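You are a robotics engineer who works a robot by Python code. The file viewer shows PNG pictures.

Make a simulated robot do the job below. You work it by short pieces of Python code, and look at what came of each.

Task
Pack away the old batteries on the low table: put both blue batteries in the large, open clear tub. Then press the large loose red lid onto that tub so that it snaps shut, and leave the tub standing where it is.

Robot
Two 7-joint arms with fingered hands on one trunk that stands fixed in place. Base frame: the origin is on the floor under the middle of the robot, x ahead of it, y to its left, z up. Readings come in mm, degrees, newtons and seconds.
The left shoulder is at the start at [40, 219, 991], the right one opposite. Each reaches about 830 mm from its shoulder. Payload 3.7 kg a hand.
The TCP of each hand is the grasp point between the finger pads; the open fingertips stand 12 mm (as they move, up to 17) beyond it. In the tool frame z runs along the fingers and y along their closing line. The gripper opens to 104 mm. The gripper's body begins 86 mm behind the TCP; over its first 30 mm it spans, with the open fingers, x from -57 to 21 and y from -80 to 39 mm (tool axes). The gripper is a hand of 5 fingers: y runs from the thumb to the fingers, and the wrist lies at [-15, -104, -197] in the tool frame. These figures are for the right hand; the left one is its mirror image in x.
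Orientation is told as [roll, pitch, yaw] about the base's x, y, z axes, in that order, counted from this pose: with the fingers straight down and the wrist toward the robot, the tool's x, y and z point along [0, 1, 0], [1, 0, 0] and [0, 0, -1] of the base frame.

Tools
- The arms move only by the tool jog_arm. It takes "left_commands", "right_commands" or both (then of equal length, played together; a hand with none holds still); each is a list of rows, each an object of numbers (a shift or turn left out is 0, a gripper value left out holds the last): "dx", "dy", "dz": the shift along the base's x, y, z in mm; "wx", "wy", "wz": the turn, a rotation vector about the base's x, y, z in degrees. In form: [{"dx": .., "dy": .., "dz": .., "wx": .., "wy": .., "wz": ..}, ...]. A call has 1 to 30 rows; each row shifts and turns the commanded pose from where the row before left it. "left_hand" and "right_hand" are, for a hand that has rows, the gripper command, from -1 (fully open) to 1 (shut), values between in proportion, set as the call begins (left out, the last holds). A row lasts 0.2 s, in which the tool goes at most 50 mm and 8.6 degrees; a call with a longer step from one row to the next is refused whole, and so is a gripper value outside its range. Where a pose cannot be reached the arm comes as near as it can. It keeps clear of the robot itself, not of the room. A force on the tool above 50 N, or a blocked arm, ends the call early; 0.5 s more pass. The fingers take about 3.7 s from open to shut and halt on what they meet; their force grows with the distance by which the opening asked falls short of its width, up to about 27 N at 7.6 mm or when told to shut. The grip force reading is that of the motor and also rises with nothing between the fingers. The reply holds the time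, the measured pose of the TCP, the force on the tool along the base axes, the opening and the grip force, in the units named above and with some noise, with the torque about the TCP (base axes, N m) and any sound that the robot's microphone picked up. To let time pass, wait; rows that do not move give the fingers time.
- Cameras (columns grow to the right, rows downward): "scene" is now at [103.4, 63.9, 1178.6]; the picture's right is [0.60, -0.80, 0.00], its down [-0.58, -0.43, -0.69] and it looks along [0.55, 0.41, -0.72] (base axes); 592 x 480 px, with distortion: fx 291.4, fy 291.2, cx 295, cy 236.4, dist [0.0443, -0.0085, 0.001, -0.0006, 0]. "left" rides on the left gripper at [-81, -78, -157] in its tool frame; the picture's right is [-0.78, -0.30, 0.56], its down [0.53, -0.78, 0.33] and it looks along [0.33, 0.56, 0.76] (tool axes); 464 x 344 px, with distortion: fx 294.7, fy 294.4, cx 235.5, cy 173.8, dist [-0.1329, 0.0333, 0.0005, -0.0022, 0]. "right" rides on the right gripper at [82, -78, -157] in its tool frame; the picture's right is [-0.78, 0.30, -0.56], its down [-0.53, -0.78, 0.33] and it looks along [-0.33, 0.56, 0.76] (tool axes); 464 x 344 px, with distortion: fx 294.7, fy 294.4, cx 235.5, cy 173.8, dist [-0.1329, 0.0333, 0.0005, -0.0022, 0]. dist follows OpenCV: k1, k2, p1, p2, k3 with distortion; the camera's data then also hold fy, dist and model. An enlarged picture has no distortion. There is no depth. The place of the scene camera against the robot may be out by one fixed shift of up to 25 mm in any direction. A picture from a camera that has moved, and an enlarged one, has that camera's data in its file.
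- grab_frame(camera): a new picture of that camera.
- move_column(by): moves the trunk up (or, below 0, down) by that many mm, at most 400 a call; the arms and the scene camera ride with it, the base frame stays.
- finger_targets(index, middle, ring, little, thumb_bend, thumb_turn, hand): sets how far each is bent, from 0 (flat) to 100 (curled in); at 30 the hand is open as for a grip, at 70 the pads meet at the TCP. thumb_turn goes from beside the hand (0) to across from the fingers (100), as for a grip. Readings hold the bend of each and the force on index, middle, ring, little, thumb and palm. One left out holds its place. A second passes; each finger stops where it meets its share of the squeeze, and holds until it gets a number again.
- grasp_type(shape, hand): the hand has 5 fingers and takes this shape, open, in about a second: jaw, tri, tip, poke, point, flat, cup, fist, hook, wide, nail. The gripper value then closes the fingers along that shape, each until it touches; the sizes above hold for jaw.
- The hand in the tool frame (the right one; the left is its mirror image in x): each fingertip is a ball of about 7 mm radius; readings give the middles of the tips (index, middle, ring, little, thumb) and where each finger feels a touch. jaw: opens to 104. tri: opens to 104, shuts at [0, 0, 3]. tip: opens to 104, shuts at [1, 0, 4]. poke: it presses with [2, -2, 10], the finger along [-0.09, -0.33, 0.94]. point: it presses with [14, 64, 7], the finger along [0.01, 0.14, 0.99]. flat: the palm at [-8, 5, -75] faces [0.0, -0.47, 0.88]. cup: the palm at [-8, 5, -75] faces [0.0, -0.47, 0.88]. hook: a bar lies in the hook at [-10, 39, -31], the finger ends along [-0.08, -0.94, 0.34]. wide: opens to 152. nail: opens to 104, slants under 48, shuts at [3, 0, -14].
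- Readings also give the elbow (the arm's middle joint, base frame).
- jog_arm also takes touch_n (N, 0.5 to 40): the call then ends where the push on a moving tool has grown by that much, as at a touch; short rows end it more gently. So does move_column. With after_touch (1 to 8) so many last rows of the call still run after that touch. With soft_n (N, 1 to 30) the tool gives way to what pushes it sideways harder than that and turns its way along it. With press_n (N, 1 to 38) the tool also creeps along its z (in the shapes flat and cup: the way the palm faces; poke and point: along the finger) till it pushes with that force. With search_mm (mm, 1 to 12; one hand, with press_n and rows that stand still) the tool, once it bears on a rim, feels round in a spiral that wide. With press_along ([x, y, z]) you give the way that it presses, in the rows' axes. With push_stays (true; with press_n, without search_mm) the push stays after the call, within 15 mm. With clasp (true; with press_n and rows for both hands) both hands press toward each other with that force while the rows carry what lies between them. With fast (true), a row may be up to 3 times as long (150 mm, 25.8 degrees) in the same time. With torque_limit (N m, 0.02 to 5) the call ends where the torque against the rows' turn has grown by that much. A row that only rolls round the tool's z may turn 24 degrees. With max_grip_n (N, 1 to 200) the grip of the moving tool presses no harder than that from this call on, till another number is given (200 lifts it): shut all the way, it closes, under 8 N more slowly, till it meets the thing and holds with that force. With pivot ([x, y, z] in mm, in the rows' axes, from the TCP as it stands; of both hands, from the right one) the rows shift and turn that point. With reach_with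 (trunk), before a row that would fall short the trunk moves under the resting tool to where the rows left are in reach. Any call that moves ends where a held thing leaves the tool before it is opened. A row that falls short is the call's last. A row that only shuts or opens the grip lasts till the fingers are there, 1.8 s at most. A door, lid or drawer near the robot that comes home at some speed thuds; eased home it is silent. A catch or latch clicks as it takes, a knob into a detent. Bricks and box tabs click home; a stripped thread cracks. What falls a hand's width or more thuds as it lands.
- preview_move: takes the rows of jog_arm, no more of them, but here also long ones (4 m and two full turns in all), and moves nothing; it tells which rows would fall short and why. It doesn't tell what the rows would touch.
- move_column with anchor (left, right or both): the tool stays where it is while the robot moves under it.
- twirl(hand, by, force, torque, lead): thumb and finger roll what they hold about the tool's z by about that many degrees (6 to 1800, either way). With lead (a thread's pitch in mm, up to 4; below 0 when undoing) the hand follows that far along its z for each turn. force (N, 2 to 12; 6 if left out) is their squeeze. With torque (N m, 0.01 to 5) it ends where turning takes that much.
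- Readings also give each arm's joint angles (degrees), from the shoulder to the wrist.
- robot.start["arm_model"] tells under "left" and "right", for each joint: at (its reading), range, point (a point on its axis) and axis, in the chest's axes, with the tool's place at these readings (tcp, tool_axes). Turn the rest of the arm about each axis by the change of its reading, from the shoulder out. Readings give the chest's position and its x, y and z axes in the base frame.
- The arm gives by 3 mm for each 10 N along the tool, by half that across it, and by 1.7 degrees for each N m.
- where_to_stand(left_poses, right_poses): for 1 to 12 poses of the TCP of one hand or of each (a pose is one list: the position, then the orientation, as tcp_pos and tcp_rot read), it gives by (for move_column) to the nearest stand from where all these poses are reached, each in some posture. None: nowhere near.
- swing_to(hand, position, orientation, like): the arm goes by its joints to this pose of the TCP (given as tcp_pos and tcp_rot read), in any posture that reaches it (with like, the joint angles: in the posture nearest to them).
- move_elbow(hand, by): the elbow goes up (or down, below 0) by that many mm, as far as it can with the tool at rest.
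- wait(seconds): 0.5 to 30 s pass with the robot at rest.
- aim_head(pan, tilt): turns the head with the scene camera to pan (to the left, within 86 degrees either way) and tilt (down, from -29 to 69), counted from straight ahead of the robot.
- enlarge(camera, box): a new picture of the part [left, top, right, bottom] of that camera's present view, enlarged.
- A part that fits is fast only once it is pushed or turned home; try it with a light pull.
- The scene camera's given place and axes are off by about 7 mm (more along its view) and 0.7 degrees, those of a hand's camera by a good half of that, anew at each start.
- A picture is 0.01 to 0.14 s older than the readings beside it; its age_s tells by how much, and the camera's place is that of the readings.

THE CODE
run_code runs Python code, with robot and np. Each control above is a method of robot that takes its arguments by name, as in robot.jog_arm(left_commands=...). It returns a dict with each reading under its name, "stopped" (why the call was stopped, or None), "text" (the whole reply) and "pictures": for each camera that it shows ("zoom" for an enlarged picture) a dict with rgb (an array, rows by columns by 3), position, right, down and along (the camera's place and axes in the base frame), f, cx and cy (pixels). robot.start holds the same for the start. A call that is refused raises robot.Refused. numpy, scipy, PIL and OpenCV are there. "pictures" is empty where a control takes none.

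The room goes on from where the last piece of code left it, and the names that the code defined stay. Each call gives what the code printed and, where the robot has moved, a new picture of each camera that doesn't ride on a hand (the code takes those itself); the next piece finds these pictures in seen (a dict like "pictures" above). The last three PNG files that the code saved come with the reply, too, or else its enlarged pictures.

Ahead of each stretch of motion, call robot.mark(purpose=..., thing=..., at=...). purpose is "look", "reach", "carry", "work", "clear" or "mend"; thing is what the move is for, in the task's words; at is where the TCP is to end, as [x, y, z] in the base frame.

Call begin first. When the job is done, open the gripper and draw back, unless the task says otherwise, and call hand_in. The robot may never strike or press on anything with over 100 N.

Request:
begin()

```text
The code runs in /workdir/runs/start0.
t: 0.0
left_tcp_pos: [343.4, 395.7, 807.4]
left_tcp_rot: [0.0, 0.0, 0.0]
left_contact_force: [-0.5, -1.0, 0.9]
left_torque: [0.0, 0.01, 0.02]
left_finger_gap: 103.6
left_gripper_force: 0.1
left_shape: jaw
left_bend: [30.0, 30.0, 30.0, 30.0, 30.0, 97.0]
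left_finger forces: [0.0, 0.1, 0.0, 0.1, 0.0, 0.0]
left_fingertips: [[-6.2, 57.7, 3.1], [11.3, 59.8, 4.6], [28.2, 59.8, -0.5], [43.0, 56.8, -19.2], [0.3, -59.1, 2.0]]
left_joint angles: [-12.3, 56.7, 38.4, 134.2, 64.1, -93.8, 19.7]
left_elbow: [18.4, 491.4, 828.8]
right_tcp_pos: [488.4, 23.1, 737.7]
right_tcp_rot: [0.0, 0.0, 0.0]
right_contact_force: [0.1, 1.0, -0.4]
right_torque: [0.0, -0.01, -0.02]
right_finger_gap: 103.6
right_gripper_force: 0.1
right_shape: jaw
right_bend: [30.0, 30.0, 30.0, 30.0, 30.0, 97.0]
right_finger forces: [0.1, 0.0, 0.1, 0.1, 0.1, 0.0]
right_fingertips: [[5.8, 58.2, 3.7], [-11.0, 59.3, 4.5], [-28.1, 58.6, -0.7], [-43.5, 57.1, -19.2], [-0.2, -58.8, 2.2]]
right_joint angles: [90.4, 14.6, -100.8, 101.9, -129.4, 80.0, -85.6]
right_elbow: [352.1, -281.8, 988.3]
trunk travel left (down, up): [-228.0, 243.0]
chest position: [0.1, 0.5, 990.6]
chest axes: [[1.0, 0.0004, -0.0006], [-0.0004, 1.0, -0.0018], [0.0006, 0.0018, 1.0]]
head pan, tilt: [36.7, 46.3]
at 0 s; pictures: scene
```

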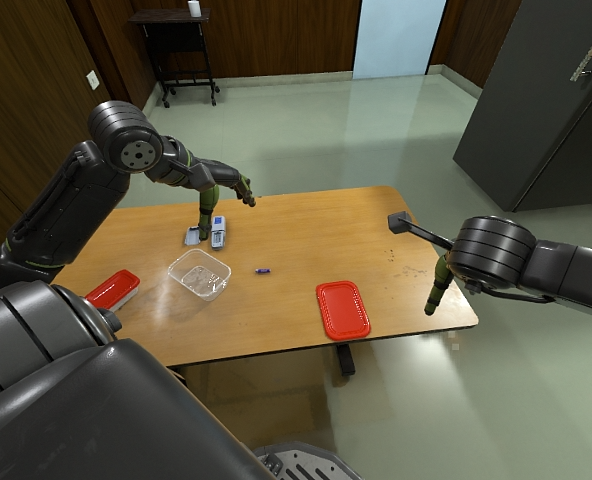

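```python
from PIL import Image
import json
print({k:v for k,v in robot.start.items() if k not in ('pictures','text')})
p=robot.start['pictures']['scene']
print({k:v for k,v in p.items() if k!='rgb'})
z1=robot.enlarge(camera='scene',box=[150,200,290,310])
print(z1['text'])
print({k:v for k,v in z1['pictures']['zoom'].items() if k!='rgb'}, z1['pictures']['zoom']['rgb'].shape)
z2=robot.enlarge(camera='scene',box=[290,260,400,350])
z3=robot.enlarge(camera='scene',box=[50,220,190,340])
```

```text
{'stopped': None, 't': 0.0, 'left_tcp_pos': [343.4, 395.7, 807.4], 'left_tcp_rot': [0.0, 0.0, 0.0], 'left_contact_force': [-0.5, -1.0, 0.9], 'left_torque': [0.0, 0.01, 0.02], 'left_finger_gap': 103.6, 'left_gripper_force': 0.1, 'left_shape': 'jaw', 'left_bend': [30.0, 30.0, 30.0, 30.0, 30.0, 97.0], 'left_finger forces': [0.0, 0.1, 0.0, 0.1, 0.0, 0.0], 'left_fingertips': [[-6.2, 57.7, 3.1], [11.3, 59.8, 4.6], [28.2, 59.8, -0.5], [43.0, 56.8, -19.2], [0.3, -59.1, 2.0]], 'left_joint angles': [-12.3, 56.7, 38.4, 134.2, 64.1, -93.8, 19.7], 'left_elbow': [18.4, 491.4, 828.8], 'right_tcp_pos': [488.4, 23.1, 737.7], 'right_tcp_rot': [0.0, 0.0, 0.0], 'right_contact_force': [0.1, 1.0, -0.4], 'right_torque': [0.0, -0.01, -0.02], 'right_finger_gap': 103.6, 'right_gripper_force': 0.1, 'right_shape': 'jaw', 'right_bend': [30.0, 30.0, 30.0, 30.0, 30.0, 97.0], 'right_finger forces': [0.1, 0.0, 0.1, 0.1, 0.1, 0.0], 'right_fingertips': [[5.8, 58.2, 3.7], [-11.0, 59.3, 4.5], [-28.1, 58.6, -0.7], [-43.5, 57.1, -19.2], [-0.2, -58.8, 2.2]], 'right_joint angles': [90.4, 14.6, -100.8, 101.9, -129.4, 80.0, -85.6], 'right_elbow': [352.1, -281.8, 988.3], 'trunk travel left (down, up)': [-228.0, 243.0], 'chest position': [0.1, 0.5, 990.6], 'chest axes': [[1.0, 0.0004, -0.0006], [-0.0004, 1.0, -0.0018], [0.0006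, 0.0018, 1.0]], 'head pan, tilt': [36.7, 46.3], 'arm_model': {'left': {'at': [-12.3, 56.68, 38.43, 134.16, 64.13, -93.83, 19.71], 'range': [[-66.0, 170.0], [-23.0, 147.0], [-147.0, 147.0], [2.0, 144.0], [-164.0, 164.0], [-115.0, 115.0], [-172.0, 172.0]], 'point': [[39.4, 148.8, 0.9], [39.4, 217.4, 1.0], [28.3, 297.0, -49.9], [19.9, 489.5, -162.0], [96.9, 474.6, -107.0], [238.2, 407.3, 16.1], [271.3, 407.4, -27.8]], 'axis': [[0.0, -1.0, -0.0018], [0.9772, 0.0004, -0.2123], [0.1166, -0.8366, 0.5353], [0.4685, -0.4289, -0.7724], [-0.7096, 0.3382, -0.6182], [-0.2693, -0.9408, -0.2057], [-0.6023, -0.0021, 0.7983]], 'slides': [False, False, False, False, False, False, False], 'tcp': [342.7, 392.8, -181.1], 'tool_axes': [[0.0, 1.0, 0.0027], [1.0, 0.0, 0.0006], [0.0006, 0.0027, -1.0]]}, 'right': {'at': [90.45, 14.61, -100.82, 101.91, -129.41, 80.01, -85.57], 'range': [[-66.0, 170.0], [-23.0, 147.0], [-147.0, 147.0], [2.0, 144.0], [-164.0, 164.0], [-115.0, 115.0], [-172.0, 172.0]], 'point': [[39.4, -152.4, 0.3], [39.4, -220.9, 0.2], [131.5, -244.9, 1.0], [351.3, -281.9, -1.0], [375.4, -190.9, -18.6], [384.2, 4.7, -54.8], [417.4, 4.8, -98.7]], 'axis': [[0.0, -1.0, -0.0018], [0.0085, 0.0018, -1.0], [0.9676, -0.2522, 0.0078], [0.039, 0.1799, 0.9829], [0.0443, 0.9824, -0.1816], [-0.7961, -0.0751, -0.6005], [0.6021, 0.0019, -0.7984]], 'slides': [False, False, False, False, False, False, False], 'tcp': [488.8, 20.2, -251.9], 'tool_axes': [[0.0006, 1.0, 0.0028], [1.0, -0.0006, 0.0004], [0.0004, 0.0028, -1.0]]}}}
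{'position': array([ 103.4,   63.9, 1178.6]), 'right': array([ 0.5986, -0.801 ,  0.001 ]), 'down': array([-0.5798, -0.4342, -0.6895]), 'along': array([ 0.5527,  0.4121, -0.7243]), 'f': 291.4, 'cx': 295.0, 'cy': 236.4, 'fy': 291.2, 'dist': array([ 0.0443, -0.0085,  0.001 , -0.0006,  0.    ]), 'model': 'radial', 'age_s': 0.048}
4.28 times; it has an f, cx and cy of its own
{'position': array([ 103.4,   63.9, 1178.6]), 'right': array([ 0.5986, -0.801 ,  0.001 ]), 'down': array([-0.5798, -0.4342, -0.6895]), 'along': array([ 0.5527,  0.4121, -0.7243]), 'f': 1246.0, 'cx': 613.1, 'cy': 162.3, 'age_s': 0.048} (483, 592, 3)
at 0 s; pictures: 002_zoom.png, 003_zoom.png, 004_zoom.png
```

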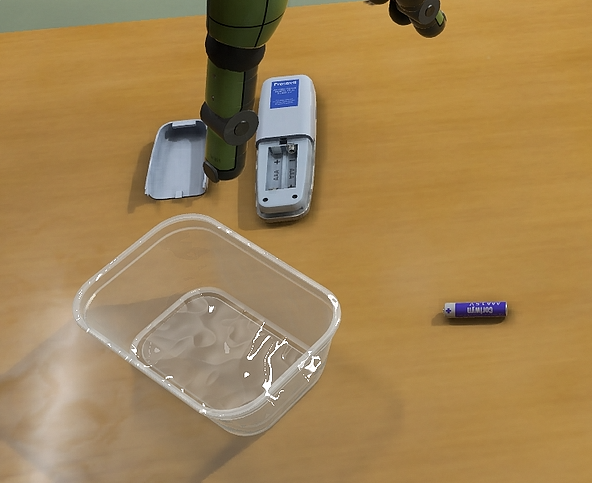

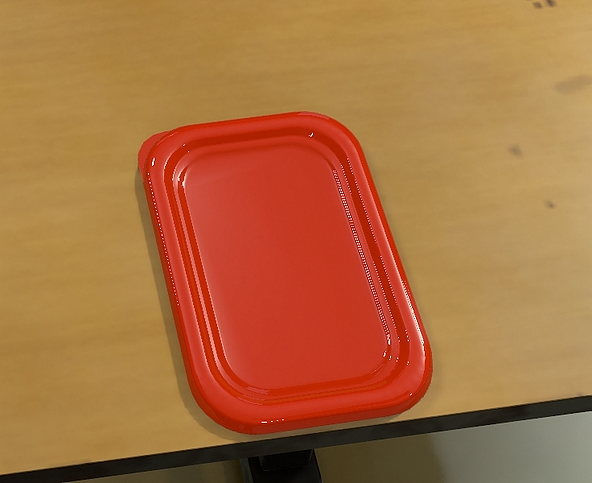

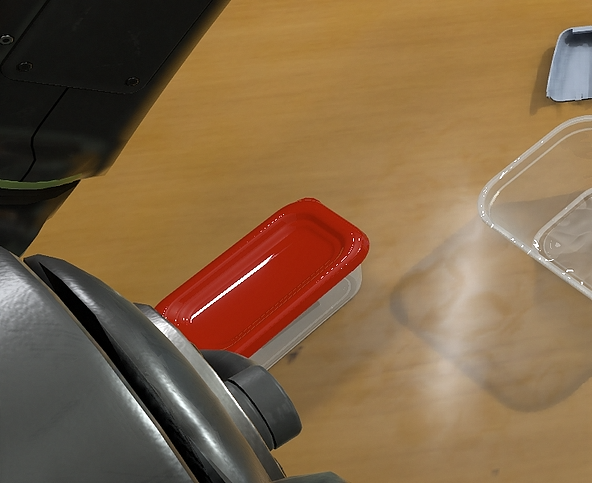

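```python
import cv2
def save(p,name,s=2):
    im=Image.fromarray(p['rgb'].astype(np.uint8)); im=im.resize((im.width*s,im.height*s),Image.LANCZOS); im.save(name)
L0=robot.grab_frame(camera='left')['pictures']['left']
R0=robot.grab_frame(camera='right')['pictures']['right']
S0=robot.grab_frame(camera='scene')['pictures']['scene']
for p in (L0,R0): print({k:v for k,v in p.items() if k!='rgb'})
save(L0,'L0.png');save(R0,'R0.png');save(S0,'S0.png')
```

```text
{'position': array([265.5, 314.2, 963. ]), 'right': array([-0.2946, -0.7769, -0.5564]), 'down': array([-0.7781,  0.5331, -0.3324]), 'along': array([ 0.5548,  0.3349, -0.7615]), 'f': 294.7, 'cx': 235.5, 'cy': 173.8, 'fy': 294.4, 'dist': array([-0.1329,  0.0333,  0.0005, -0.0022,  0.    ]), 'model': 'radial', 'age_s': 0.017}
{'position': array([409.6, 102.6, 894.9]), 'right': array([ 0.2956, -0.7759,  0.5572]), 'down': array([-0.7779, -0.5341, -0.3311]), 'along': array([ 0.5546, -0.3355, -0.7616]), 'f': 294.7, 'cx': 235.5, 'cy': 173.8, 'fy': 294.4, 'dist': array([-0.1329,  0.0333,  0.0005, -0.0022,  0.    ]), 'model': 'radial', 'age_s': 0.048}
at 0 s; pictures: L0.png, R0.png, S0.png
```

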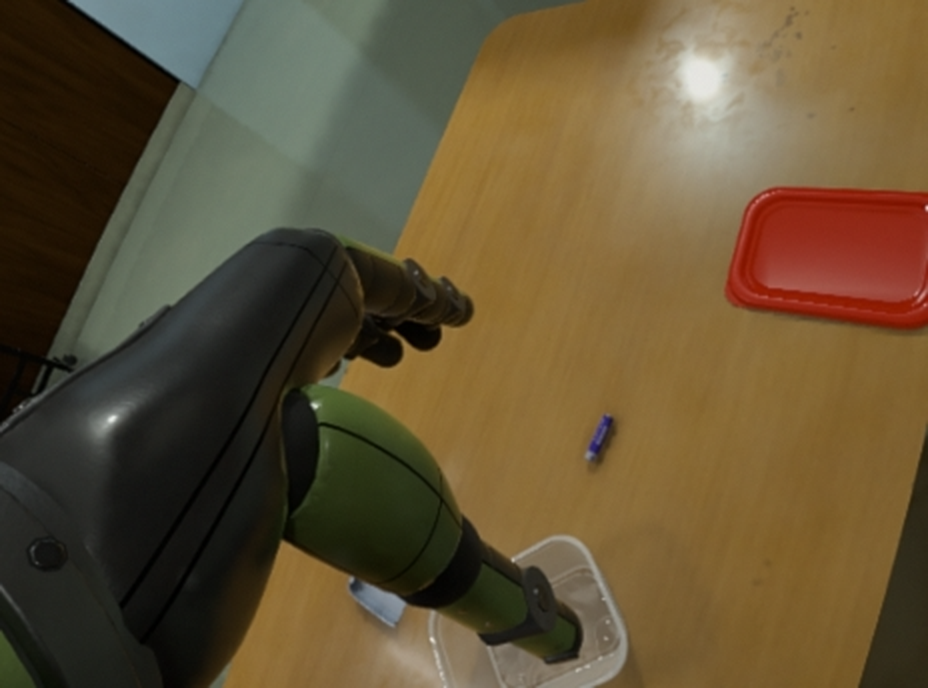

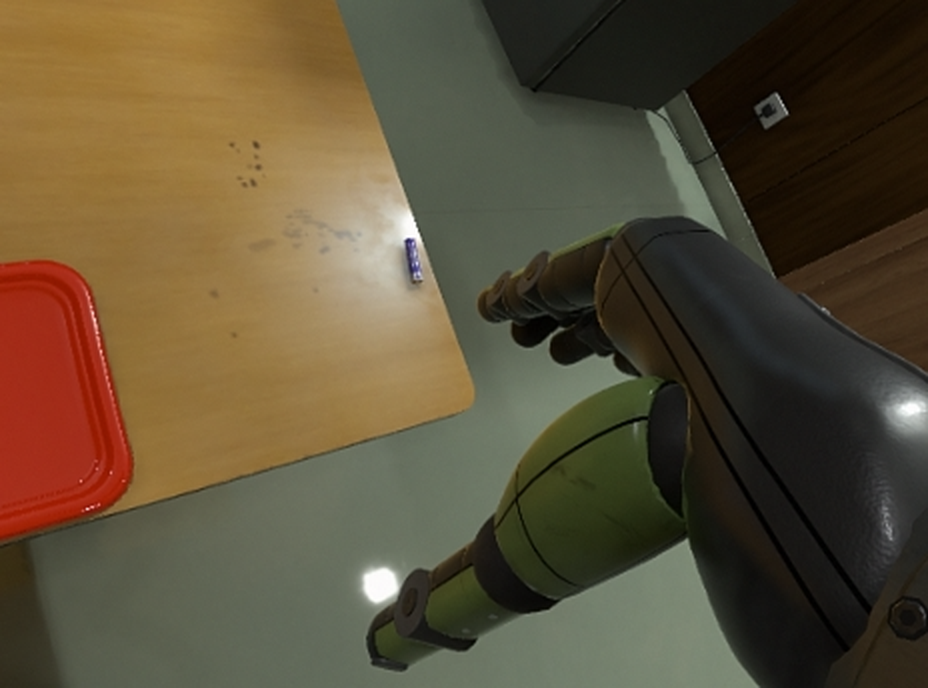

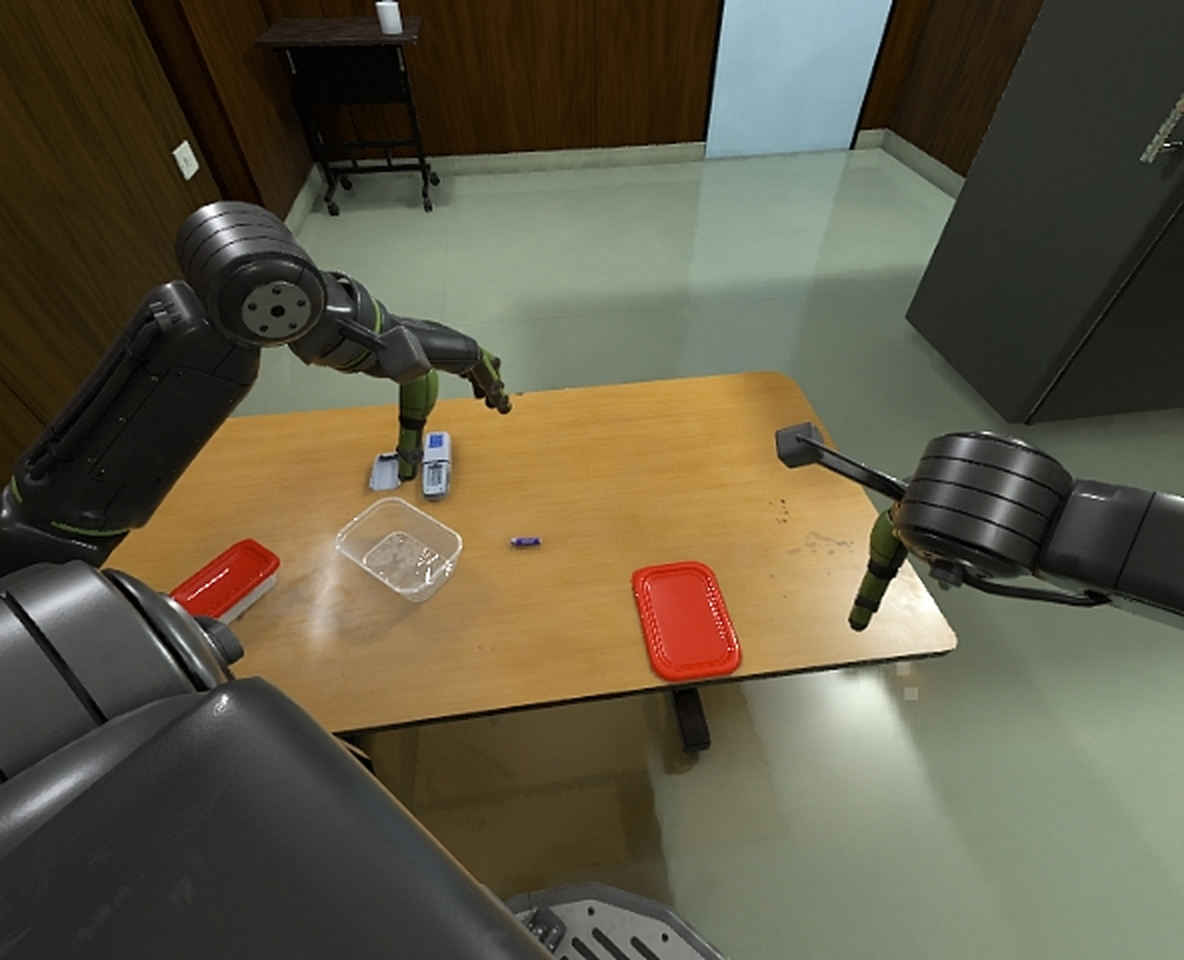

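```python
def ray(p,u,v):
    fx=p['f']; fy=p.get('fy',fx) or fx
    if p.get('dist') is not None:
        K=np.array([[fx,0,p['cx']],[0,fy,p['cy']],[0,0,1]])
        x,y=cv2.undistortPointsIter(np.array([[[u,v]]],float),K,np.array(p['dist'],float),None,None,(cv2.TERM_CRITERIA_COUNT|cv2.TERM_CRITERIA_EPS,100,1e-9))[0,0]
    else:
        x=(u-p['cx'])/fx; y=(v-p['cy'])/fy
    d=x*np.array(p['right'])+y*np.array(p['down'])+np.array(p['along'])
    return np.array(p['position'],float),d/np.linalg.norm(d)
def onz(p,u,v,z):
    o,d=ray(p,u,v); return o+d*(z-o[2])/d[2]
def tri(*rs):
    A=np.zeros((3,3));b=np.zeros(3)
    for o,d in rs:
        M=np.eye(3)-np.outer(d,d);A+=M;b+=M@o
    x=np.linalg.solve(A,b)
    return x,[float(np.linalg.norm(np.cross(x-o,d))) for o,d in rs]
def proj(p,X):
    X=np.atleast_2d(np.array(X,float))-p['position']
    x=X@p['right'];y=X@p['down'];z=X@p['along']
    x=x/z;y=y/z
    fx=p['f']; fy=p.get('fy',fx) or fx
    if p.get('dist') is not None:
        k1,k2,p1,p2,k3=p['dist'];r2=x*x+y*y
        s=1+k1*r2+k2*r2*r2+k3*r2**3
        x,y=x*s+2*p1*x*y+p2*(r2+2*x*x),y*s+p1*(r2+2*y*y)+2*p2*x*y
    return np.stack([x*fx+p['cx'],y*fy+p['cy']],1)
np.set_printoptions(precision=1,suppress=True)
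zS_tub=z1['pictures']['zoom'];zS_lid=z2['pictures']['zoom']
zL_b=robot.enlarge(camera='left',box=[190,190,350,343])['pictures']['zoom']
zL_lid=robot.enlarge(camera='left',box=[344,75,463,175])['pictures']['zoom']
zR_b=robot.enlarge(camera='right',box=[95,55,245,175])['pictures']['zoom']
```

```text
at 0 s; pictures: 008_zoom.png, 009_zoom.png, 010_zoom.png
```

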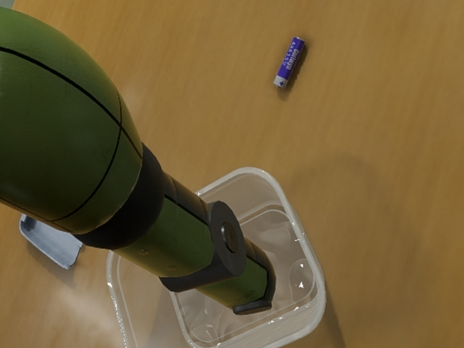

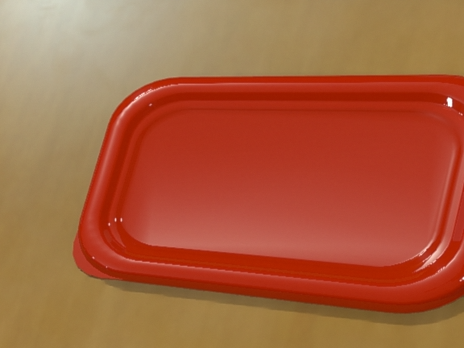

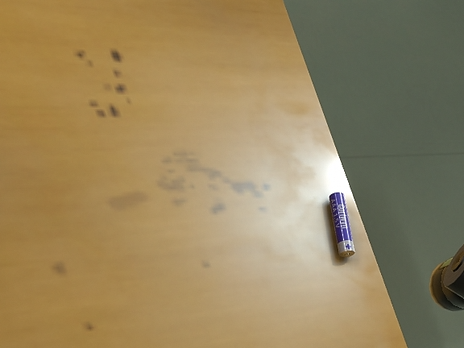

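```python
zS_st=robot.enlarge(camera='scene',box=[370,235,490,335])['pictures']['zoom']
zL_st=robot.enlarge(camera='left',box=[320,0,440,90])['pictures']['zoom']
zR_lid=robot.enlarge(camera='right',box=[0,115,190,280])['pictures']['zoom']
```

```text
at 0 s; pictures: 011_zoom.png, 012_zoom.png, 013_zoom.png
```

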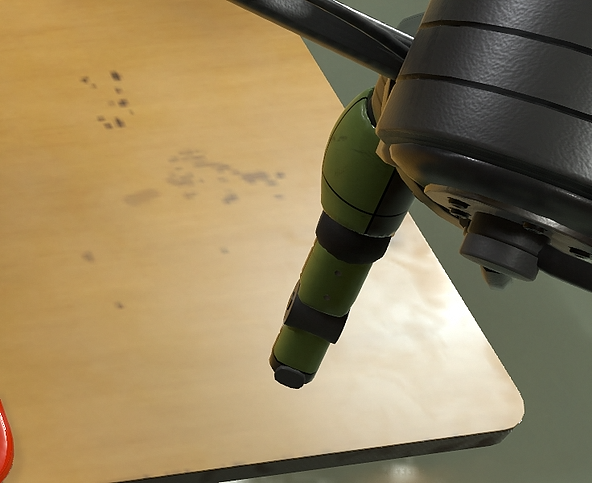

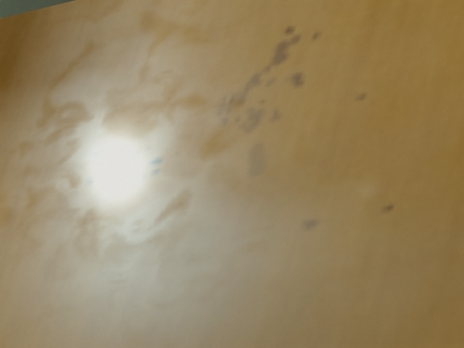

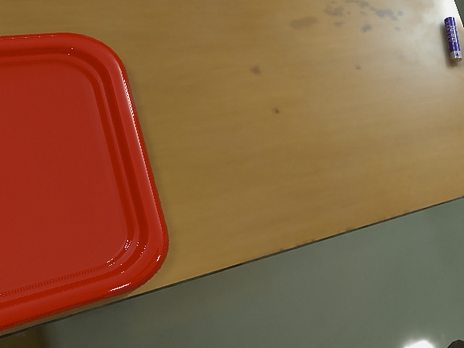

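```python
pts={'a':((89,257.5),(310.5,224),(59.5,268)),'b':((119.7,305),(387.5,208.5),(89.5,326.5)),'c':((224,250.5),(361.5,97),(206,264)),'d':((231,198),(297,79.5),(218,208)),'e':((281,198.5),(316,35.5),(263,208.5)),'f':((281,176),(290,30),(266,187))}
for k,(s,l,r) in pts.items():
    a,b,c=ray(zS_st,*s),ray(zL_st,*l),ray(zR_b,*r)
    print(k,'all',tri(a,b,c),'\n LR',tri(b,c),'SL',tri(a,b)[0],'SR',tri(a,c)[0])
print(tri(ray(zS_tub,444,310),ray(zL_b,279,84)),tri(ray(zS_tub,507,309.5),ray(zL_b,299,39.5)))
```

```text
a all (array([613.8, 130.9, 491.7]), [5.619330185335231, 4.935084584205402, 3.226087105013839]) 
 LR (array([618.9, 127.8, 478.8]), [1.566063082179735, 1.5660630821797499]) SL [609.5 133.4 497.6] SR [599.3 128.6 519.8]
b all (array([594.6, 103.8, 492.2]), [5.790376572497932, 5.038579733339663, 3.769241731337085]) 
 LR (array([600.5,  99.4, 476.6]), [1.1885942227395065, 1.1885942227394748]) SL [590.9 106.7 497.4] SR [580.3 102.7 521.6]
c all (array([663.6,  71. , 492.4]), [5.9595760809032035, 5.415681313978421, 3.478163210190063]) 
 LR (array([672. ,  65.5, 476.3]), [1.6940111574320873, 1.6940111574322247]) SL [660.5  73.7 496.1] SR [635.9  72.2 535.1]
d all (array([701.8,  81.5, 491.5]), [6.408680463525709, 5.426465770844373, 3.2881956519378504]) 
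 LR (array([709.8,  76.8, 477. ]), [1.6919946415253615, 1.691994641525464]) SL [698.9  83.9 495. ] SR [659.4  82.2 548.8]
e all (array([721.6,  58.2, 489.6]), [5.730487675822739, 5.335273813508832, 2.5468622432019683]) 
 LR (array([729.2,  53.6, 476.6]), [2.0502696780472673, 2.050269678047056]) SL [719.3  60.1 492. ] SR [685.7  60.9 536.7]
f all (array([736. ,  63.7, 491. ]), [6.228398837255443, 5.428535699830715, 2.899840255737601]) 
 LR (array([744.3,  58.9, 477.4]), [1.9187921823458554, 1.918792182345813]) SL [733.6  65.9 493.7] SR [689.9  66.4 548.3]
(array([427.2, 442.7, 528.5]), [1.006512080212788, 1.0065120802129242]) (array([455.9, 416.2, 517.8]), [2.627226002318462, 2.6272260023185496])
at 0 s; pictures: none, as the robot has not moved
```

```python
from scipy.spatial.transform import Rotation as Rot
from PIL import ImageDraw
R_0=np.array([[0,1,0],[1,0,0],[0,0,-1.]]).T
def Rtool(rpy): return Rot.from_euler('xyz',rpy,degrees=True).as_matrix()@R_0
def rpy_of(R): return Rot.from_matrix(R@R_0.T).as_euler('xyz',degrees=True)
def tips(r,h): return np.array(r[h+'_tcp_pos'])+np.array(r[h+'_fingertips'])@Rtool(r[h+'_tcp_rot']).T
def over(p,X,name,s=2,rad=None,lines=()):
    im=Image.fromarray(p['rgb'].astype(np.uint8)); im=im.resize((im.width*s,im.height*s),Image.LANCZOS); d=ImageDraw.Draw(im)
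    if X is not None and len(X):
        X=np.atleast_2d(X)
        for x,q in zip(X,proj(p,X)):
            q=(q+.5)*s-.5
            r=3 if rad is None else rad*p['f']/((x-p['position'])@p['along'])*s
            if r>0:d.ellipse([q[0]-r,q[1]-r,q[0]+r,q[1]+r],outline=(0,255,255))
    for ln in lines:
        q=(proj(p,ln)+.5)*s-.5
        d.line([tuple(a) for a in q],fill=(0,255,0),width=1)
    im.save(name)
st=robot.start
zS_lh=robot.enlarge(camera='scene',box=[175,165,275,250])['pictures']['zoom']
zS_rh=robot.enlarge(camera='scene',box=[380,200,520,330])['pictures']['zoom']
over(zS_lh,np.vstack([tips(st,'left'),L0['position']]),'a.png',rad=7)
over(zS_rh,np.vstack([tips(st,'right'),R0['position']]),'b.png',rad=7)
over(L0,tips(st,'left'),'c1.png',rad=7);over(R0,tips(st,'right'),'c2.png',rad=7)
def cat(names,out):
    ims=[Image.open(n) for n in names]; W=sum(i.width for i in ims);H=max(i.height for i in ims)
    o=Image.new('RGB',(W,H));x=0
    for i in ims:o.paste(i,(x,0));x+=i.width
    o.save(out)
    import os
    for n in names: os.remove(n)
cat(['c1.png','c2.png'],'c.png')
```

```text
at 0 s; pictures: a.png, b.png, c.png
```

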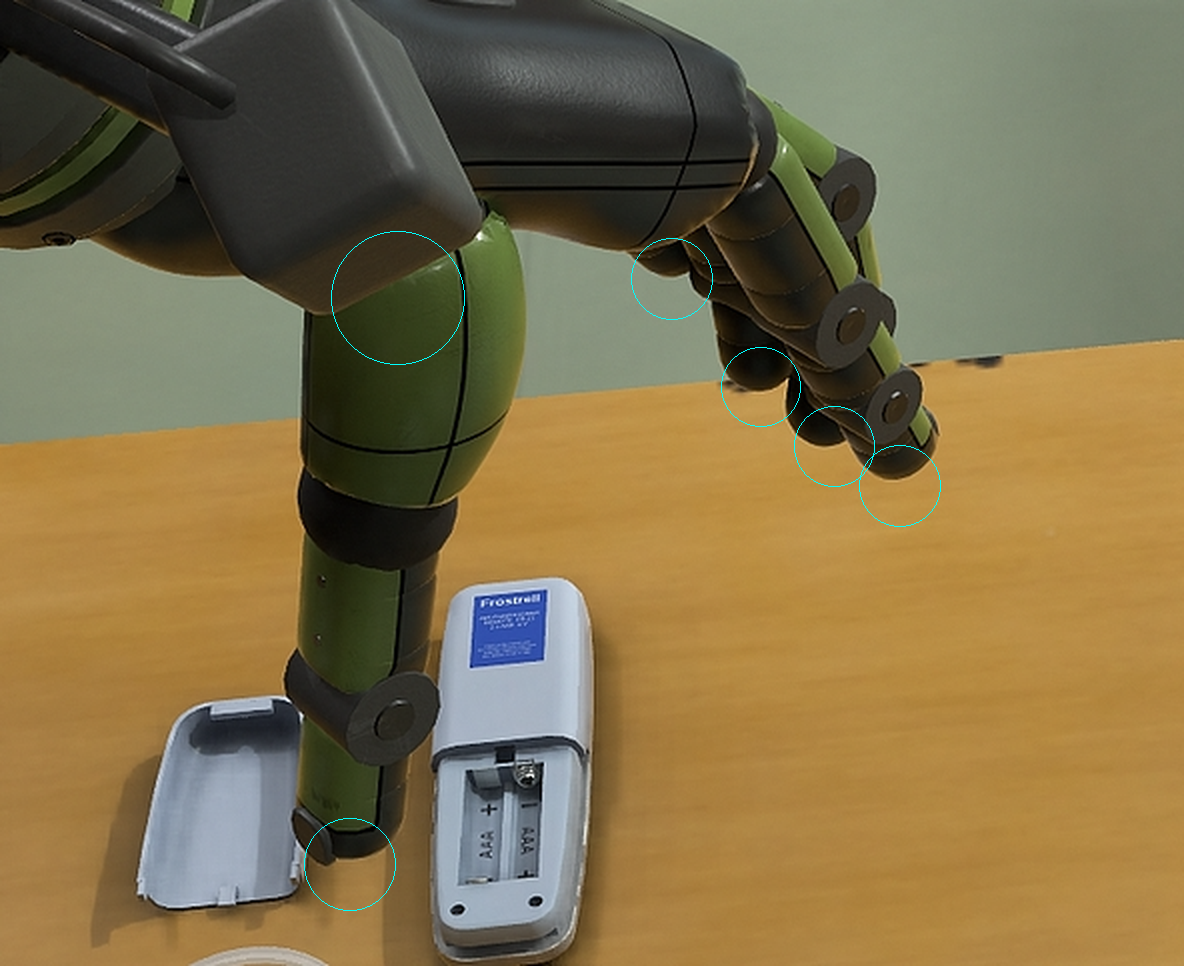

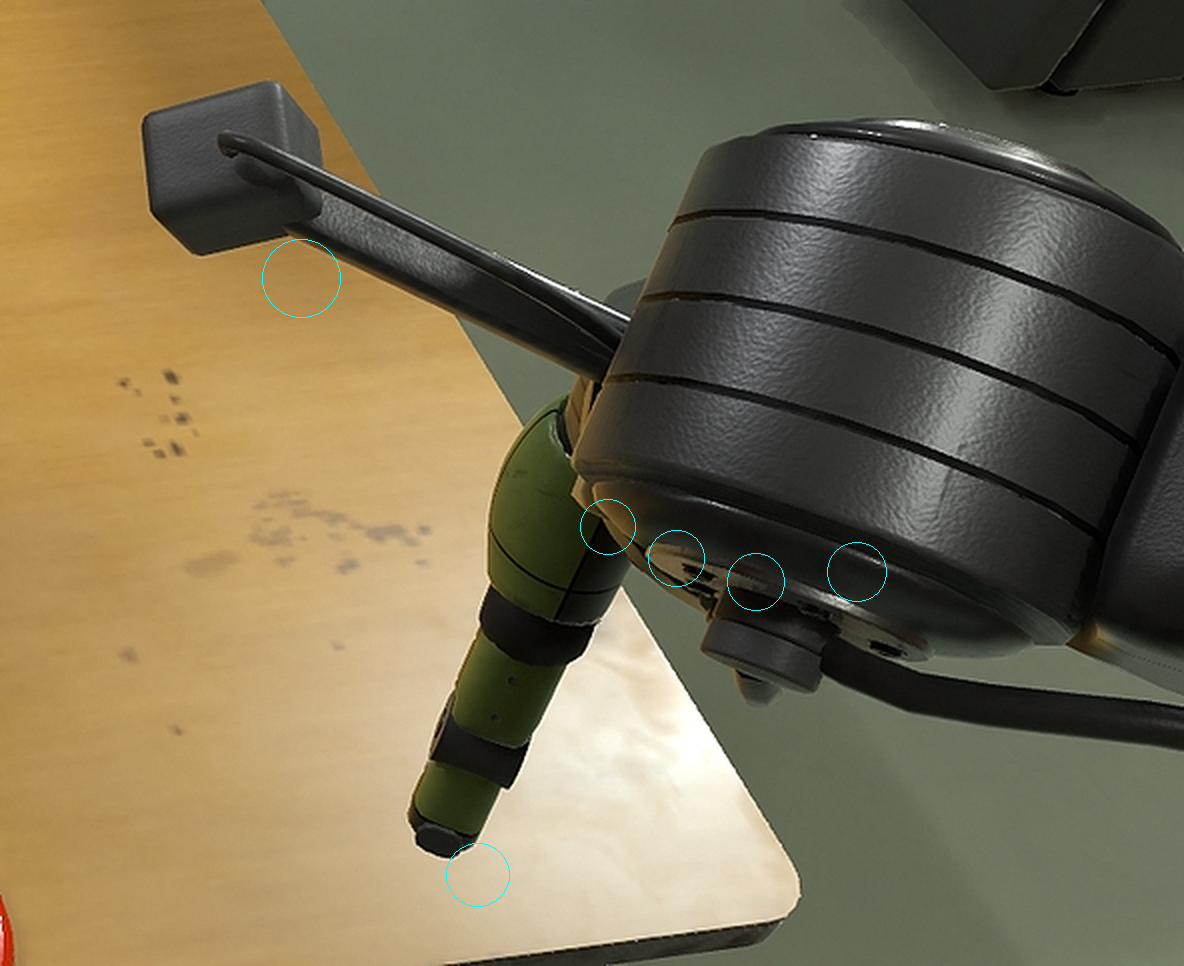

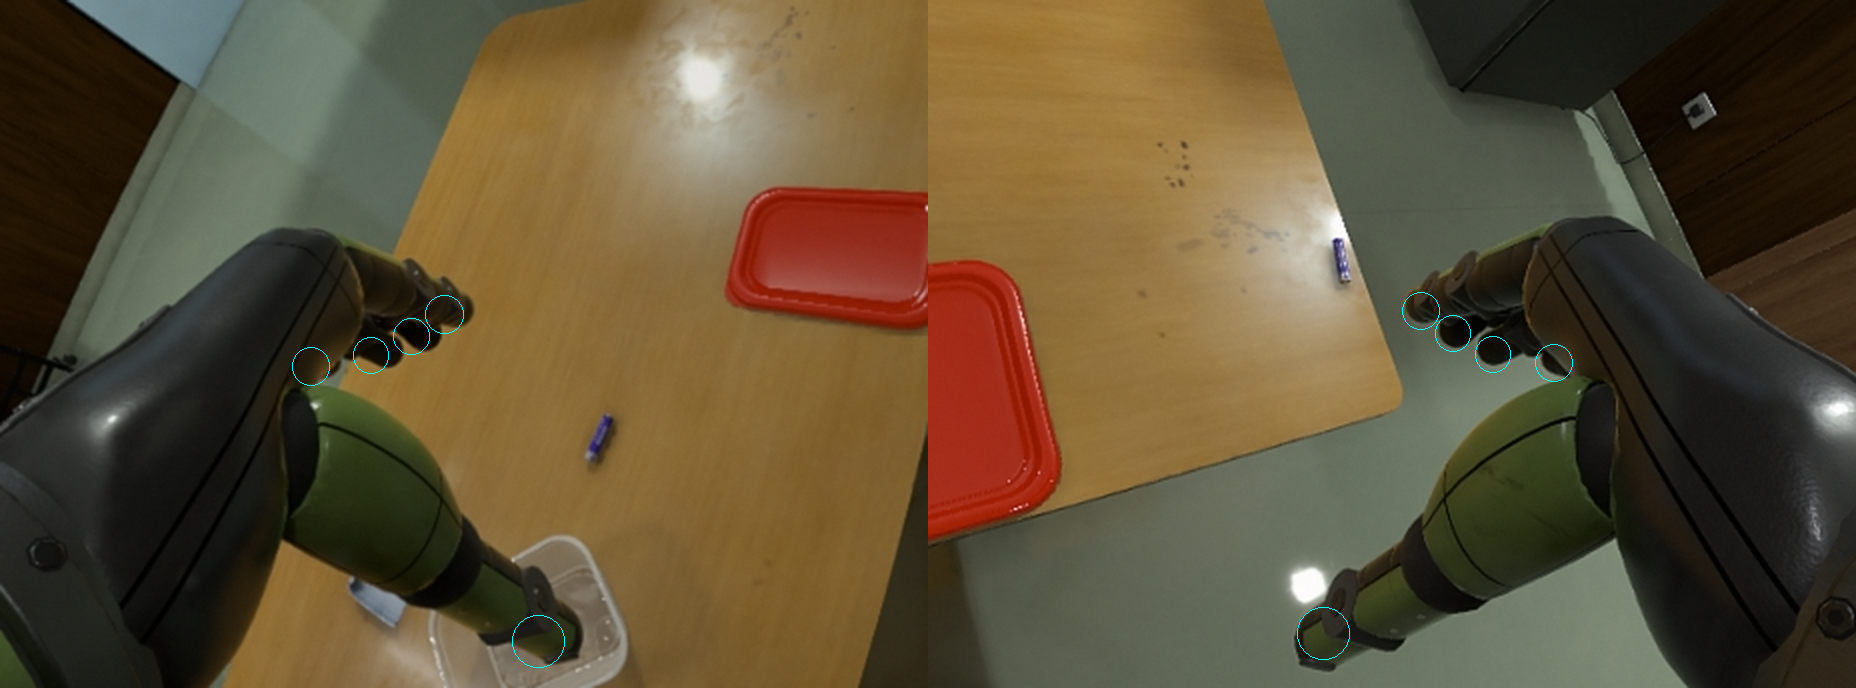

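```python
from scipy.optimize import least_squares
def corr(p,c):
    q=dict(p); M=np.array([p['right'],p['down'],p['along']]).T
    q['position']=np.array(p['position'])+M@c[:3]
    M2=M@Rot.from_rotvec(c[3:6],degrees=True).as_matrix()
    q['right'],q['down'],q['along']=M2.T
    return q
h=lambda u,v:((u+.5)/2-.5,(v+.5)/2-.5)
# landmarks: name -> (kind, init); obs: (name, cam, pic, uv, sigma_px)
LM={};OBS=[]
for k,(s,l,r) in pts.items():
    LM[k]=('table',onz(zR_b,*r,482),0)
    OBS+=[(k,'scene',zS_st,s,1.5),(k,'left',zL_st,l,1.5),(k,'right',zR_b,r,1.5)]
for k,s,r in [('g',(116,76.5),(116.5,55.5)),('h',(84,79),(80.5,54.5)),('i',(108,126),(101,113.5))]:
    LM[k]=('table',onz(zR_b,*r,482),0); OBS+=[(k,'scene',zS_st,s,1.5),(k,'right',zR_b,r,1.5)]
LM['b1p']=('table',np.array([440,460,487.]),5.2);LM['b1m']=('table',np.array([470,430,487.]),5.2)
OBS+=[('b1p','scene',zS_tub,(444,310),1.5),('b1p','left',zL_b,(279,84),1.5),('b1m','scene',zS_tub,(506,309.5),1.5),('b1m','left',zL_b,(299,39.5),1.5)]
tl,tr=tips(st,'left'),tips(st,'right')
for i,uv in enumerate([(893,437),(826,405),(757,350),(670,236),(350,812)]):
    LM['lt%d'%i]=('fix',tl[i],1.5); OBS.append(('lt%d'%i,'scene',zS_lh,h(*uv),3))
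for i in (0,1,2,4): LM['rt%d'%i]=('fix',tr[i],1.5)
OBS.append(('rt4','scene',zS_rh,h(444,822),3))
for i,uv,uv2 in [(0,(453,309),(495,305)),(1,(421,332),(528,330)),(2,(384,348),(566,348)),(4,(555,635),(392,641))]:
    OBS.append(('lt%d'%i,'left',L0,h(*uv),1.5)); OBS.append(('rt%d'%i,'right',R0,h(*uv2),1.5))
zS_door=robot.enlarge(camera='scene',box=[310,45,410,120])['pictures']['zoom']
zL_door=robot.enlarge(camera='left',box=[50,10,150,85])['pictures']['zoom']
zS_cab=robot.enlarge(camera='scene',box=[440,145,540,225])['pictures']['zoom']
zR_cab=robot.enlarge(camera='right',box=[220,5,320,80])['pictures']['zoom']
zS_sp=robot.enlarge(camera='scene',box=[200,290,300,370])['pictures']['zoom']
zL_sp=robot.enlarge(camera='left',box=[330,245,460,343])['pictures']['zoom']
def pair(a,b,n,s=1):
    save(a,'t1.png',s);save(b,'t2.png',s);cat(['t1.png','t2.png'],n)
pair(zS_door,zL_door,'a.png');pair(zS_cab,zR_cab,'b.png');pair(zS_sp,zL_sp,'c.png')
```

```text
at 0 s; pictures: a.png, b.png, c.png
```

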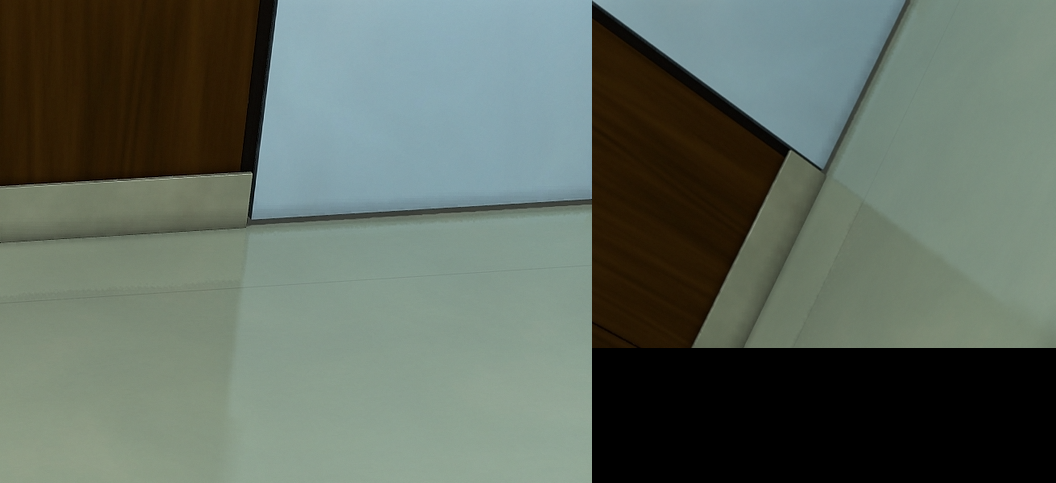

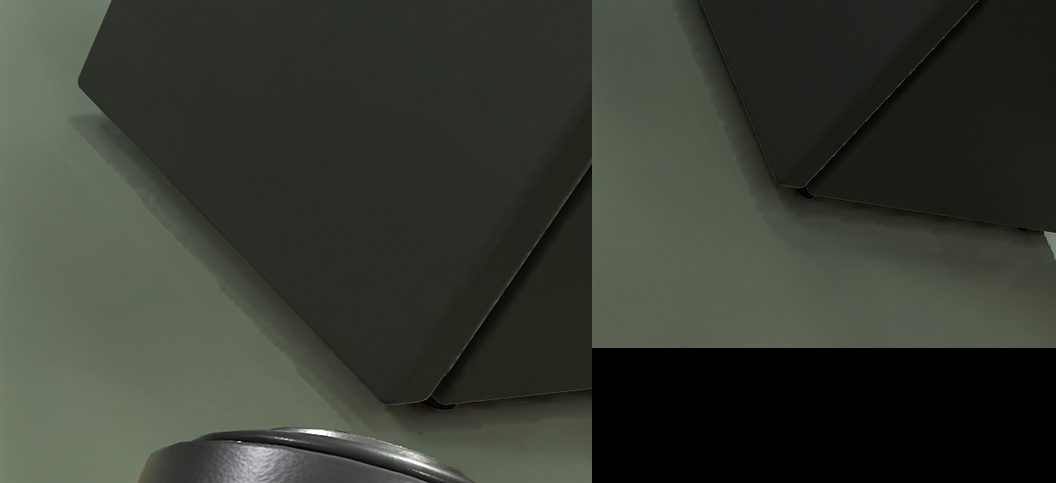

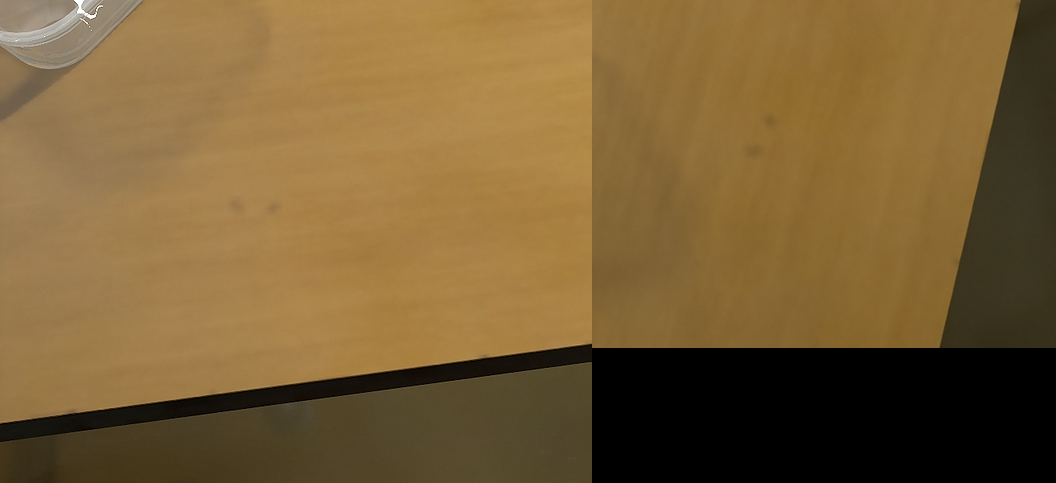

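```python
LM['sp1']=('table',onz(zS_sp,236,205,482),0);LM['sp2']=('table',onz(zS_sp,273,208,482),0)
OBS+=[('sp1','scene',zS_sp,(236.5,205.5),1.5),('sp1','left',zL_sp,(755-592,151),1.5),('sp2','scene',zS_sp,(273.5,208),1.5),('sp2','left',zL_sp,(770-592,120.5),1.5)]
LM['door']=('floor',onz(zS_door,247,227,0),0);LM['door2']=('free',onz(zS_door,252,219,10),0);LM['cab']=('free',onz(zS_cab,430,399,30),0)
OBS+=[('door','scene',zS_door,(246.5,227.5),1.5),('door','left',zL_door,(825.5-592,178.5),1.5),('door2','scene',zS_door,(252,219),1.5),('door2','left',zL_door,(822.5-592,169.5),1.5),('cab','scene',zS_cab,(430,398),1.5),('cab','right',zR_cab,(805-592,186),1.5)]
DIST=[('b1p','b1m',44.0,1.0)]
ZPRI=[]
def bundle(verbose=True):
    names=list(LM); cams=['scene','left','right']
    x0=np.concatenate([np.zeros(18),[482]]+[LM[n][1] for n in names])
    def un(x): return {c:x[6*i:6*i+6] for i,c in enumerate(cams)},x[18],{n:x[19+3*i:22+3*i] for i,n in enumerate(names)}
    def res(x):
        C,z,P=un(x); r=[]
        for n,c,p,uv,s in OBS: r+=list((proj(corr(p,C[c]),P[n])[0]-uv)/s)
        r+=list(C['scene']/[14,14,14,.5,.5,.5])+list(C['left']/[2.5,2.5,3,.3,.3,.3])+list(C['right']/[2.5,2.5,3,.3,.3,.3])
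        for n in names:
            k,X,a=LM[n]
            if k=='table': r.append((P[n][2]-z-a)/0.3)
            if k=='floor': r.append(P[n][2]/3)
            if k=='fix': r+=list((P[n]-X)/a)
        for a,b,d,s in DIST: r.append((np.linalg.norm(P[a]-P[b])-d)/s)
        for zz,s in ZPRI: r.append((z-zz)/s)
        return np.array(r)
    s=least_squares(res,x0,loss='soft_l1'); C,z,P=un(s.x)
    cov=np.linalg.inv(s.jac.T@s.jac); sd=np.sqrt(np.diag(cov))
    if verbose:
        with np.printoptions(precision=2): print(C,'\nz',z,sd[:19])
        r=res(s.x); print([(o[0],o[1],r[2*i:2*i+2].round(1)) for i,o in enumerate(OBS) if np.abs(r[2*i:2*i+2]).max()>1])
    return C,z,P
C,ZT,P=bundle(); print(P['b1p'],P['b1m'],np.linalg.norm(P['b1p']-P['b1m']))
def top(p,cam,z,x0,x1,y0,y1,s=2):
    # picture: up = +x, left = +y
    xs=np.arange(x1,x0,-1/s);ys=np.arange(y1,y0,-1/s)
    X,Y=np.meshgrid(xs,ys,indexing='ij'); q=proj(corr(p,C[cam]),np.stack([X.ravel(),Y.ravel(),np.full(X.size,z)],1)).astype(np.float32)
    return cv2.remap(p['rgb'].astype(np.uint8),q[:,0].reshape(X.shape),q[:,1].reshape(X.shape),cv2.INTER_CUBIC)
def grid(a,x0,x1,y0,y1,s,step=50):
    im=Image.fromarray(a);d=ImageDraw.Draw(im)
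    for x in range(int(np.ceil(x0/step))*step,int(x1),step):
        d.text((2,(x1-x)*s),str(x),fill=(255,255,255))
        for y in range(int(np.ceil(y0/step))*step,int(y1),step):
            u,v=(y1-y)*s,(x1-x)*s; d.line([u-3,v,u+3,v],fill=(0,255,255));d.line([u,v-3,u,v+3],fill=(0,255,255))
    for y in range(int(np.ceil(y0/step))*step,int(y1),step): d.text(((y1-y)*s,2),str(y),fill=(255,255,255))
    return im
B=(0,1050,-150,950)
grid(top(S0,'scene',ZT,*B,1),*B,1).save('a.png')
```

```text
{'scene': array([ 7.2 , 10.44, -9.74,  0.09, -0.41,  0.24]), 'left': array([-4.09,  2.54, -1.24,  0.15,  0.04, -0.01]), 'right': array([ 0.11,  0.91,  2.25, -0.04, -0.12,  0.07])} 
z 474.94546661844083 [2.42 2.39 2.39 0.22 0.21 0.16 1.13 1.24 1.78 0.19 0.19 0.17 1.2  1.06
 2.2  0.19 0.23 0.22 3.64]
[('b1p', 'left', array([-0.5,  1.9]))]
[442.8 462.8 480.1] [469.4 428.7 480.1] 43.32828077711965
at 0 s; pictures: a.png
```

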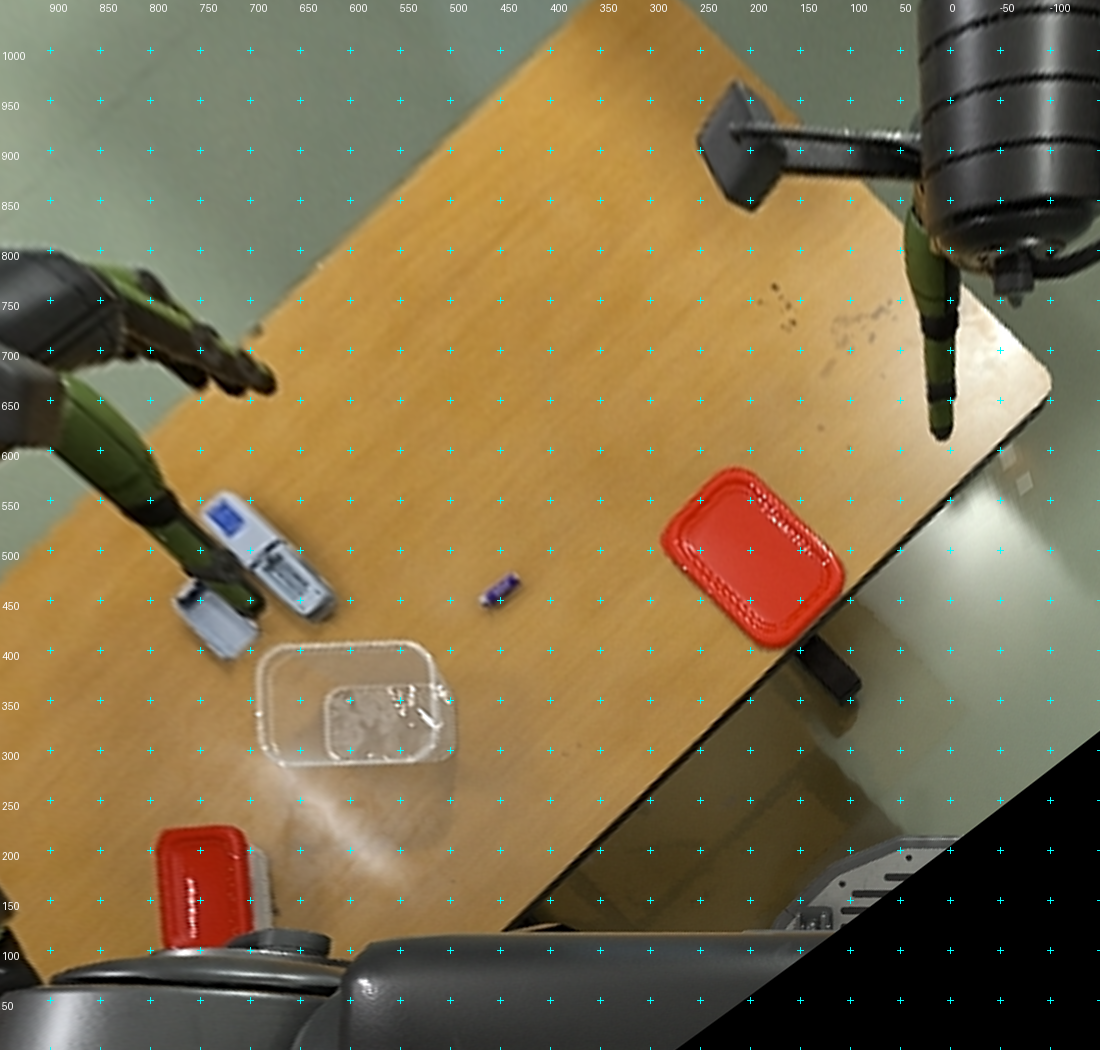

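```python
b2a=onz(corr(zR_b,C['right']),336.5,196,ZT+5.2);b2b=onz(corr(zR_b,C['right']),347,254,ZT+5.2)
print(b2a,b2b,np.linalg.norm(b2a-b2b),(b2a+b2b)/2,np.degrees(np.arctan2(*(b2a-b2b)[[1,0]])))
e1=onz(corr(zR_b,C['right']),284,0,ZT);e2=onz(corr(zR_b,C['right']),407,347,ZT);print(e1,e2)
ed=(e1-e2)/np.linalg.norm(e1-e2);print('edge dist',np.cross(ed,(b2a+b2b)/2-e2)[2],np.degrees(np.arctan2(ed[1],ed[0])))
B=(380,600,90,310)
grid(top(zS_lid,'scene',ZT+8,*B,3),*B,3,20).save('t1.png');grid(top(zL_lid,'left',ZT+8,*B,3),*B,3,20).save('t2.png');grid(top(zR_lid,'right',ZT+8,*B,3),*B,3,20).save('t3.png');cat(['t1.png','t2.png','t3.png'],'a.png')
B=(240,420,450,670)
grid(top(zS_tub,'scene',ZT+62,*B,4),*B,4,20).save('t1.png');grid(top(zL_b,'left',ZT+62,*B,4),*B,4,20).save('t2.png');cat(['t1.png','t2.png'],'b.png')
grid(top(zS_tub,'scene',ZT+1,*B,4),*B,4,20).save('t1.png');grid(top(zL_b,'left',ZT+1,*B,4),*B,4,20).save('t2.png');cat(['t1.png','t2.png'],'c.png')
```

```text
[771.2  17.  480.1] [736.   -6.8 480.1] 42.48590221092466 [753.6   5.1 480.1] 34.058270159294764
[896.8 115.1 474.9] [705.1 -72.6 474.9]
edge dist 21.566535013861724 44.39449353399721
at 0 s; pictures: a.png, b.png, c.png
```

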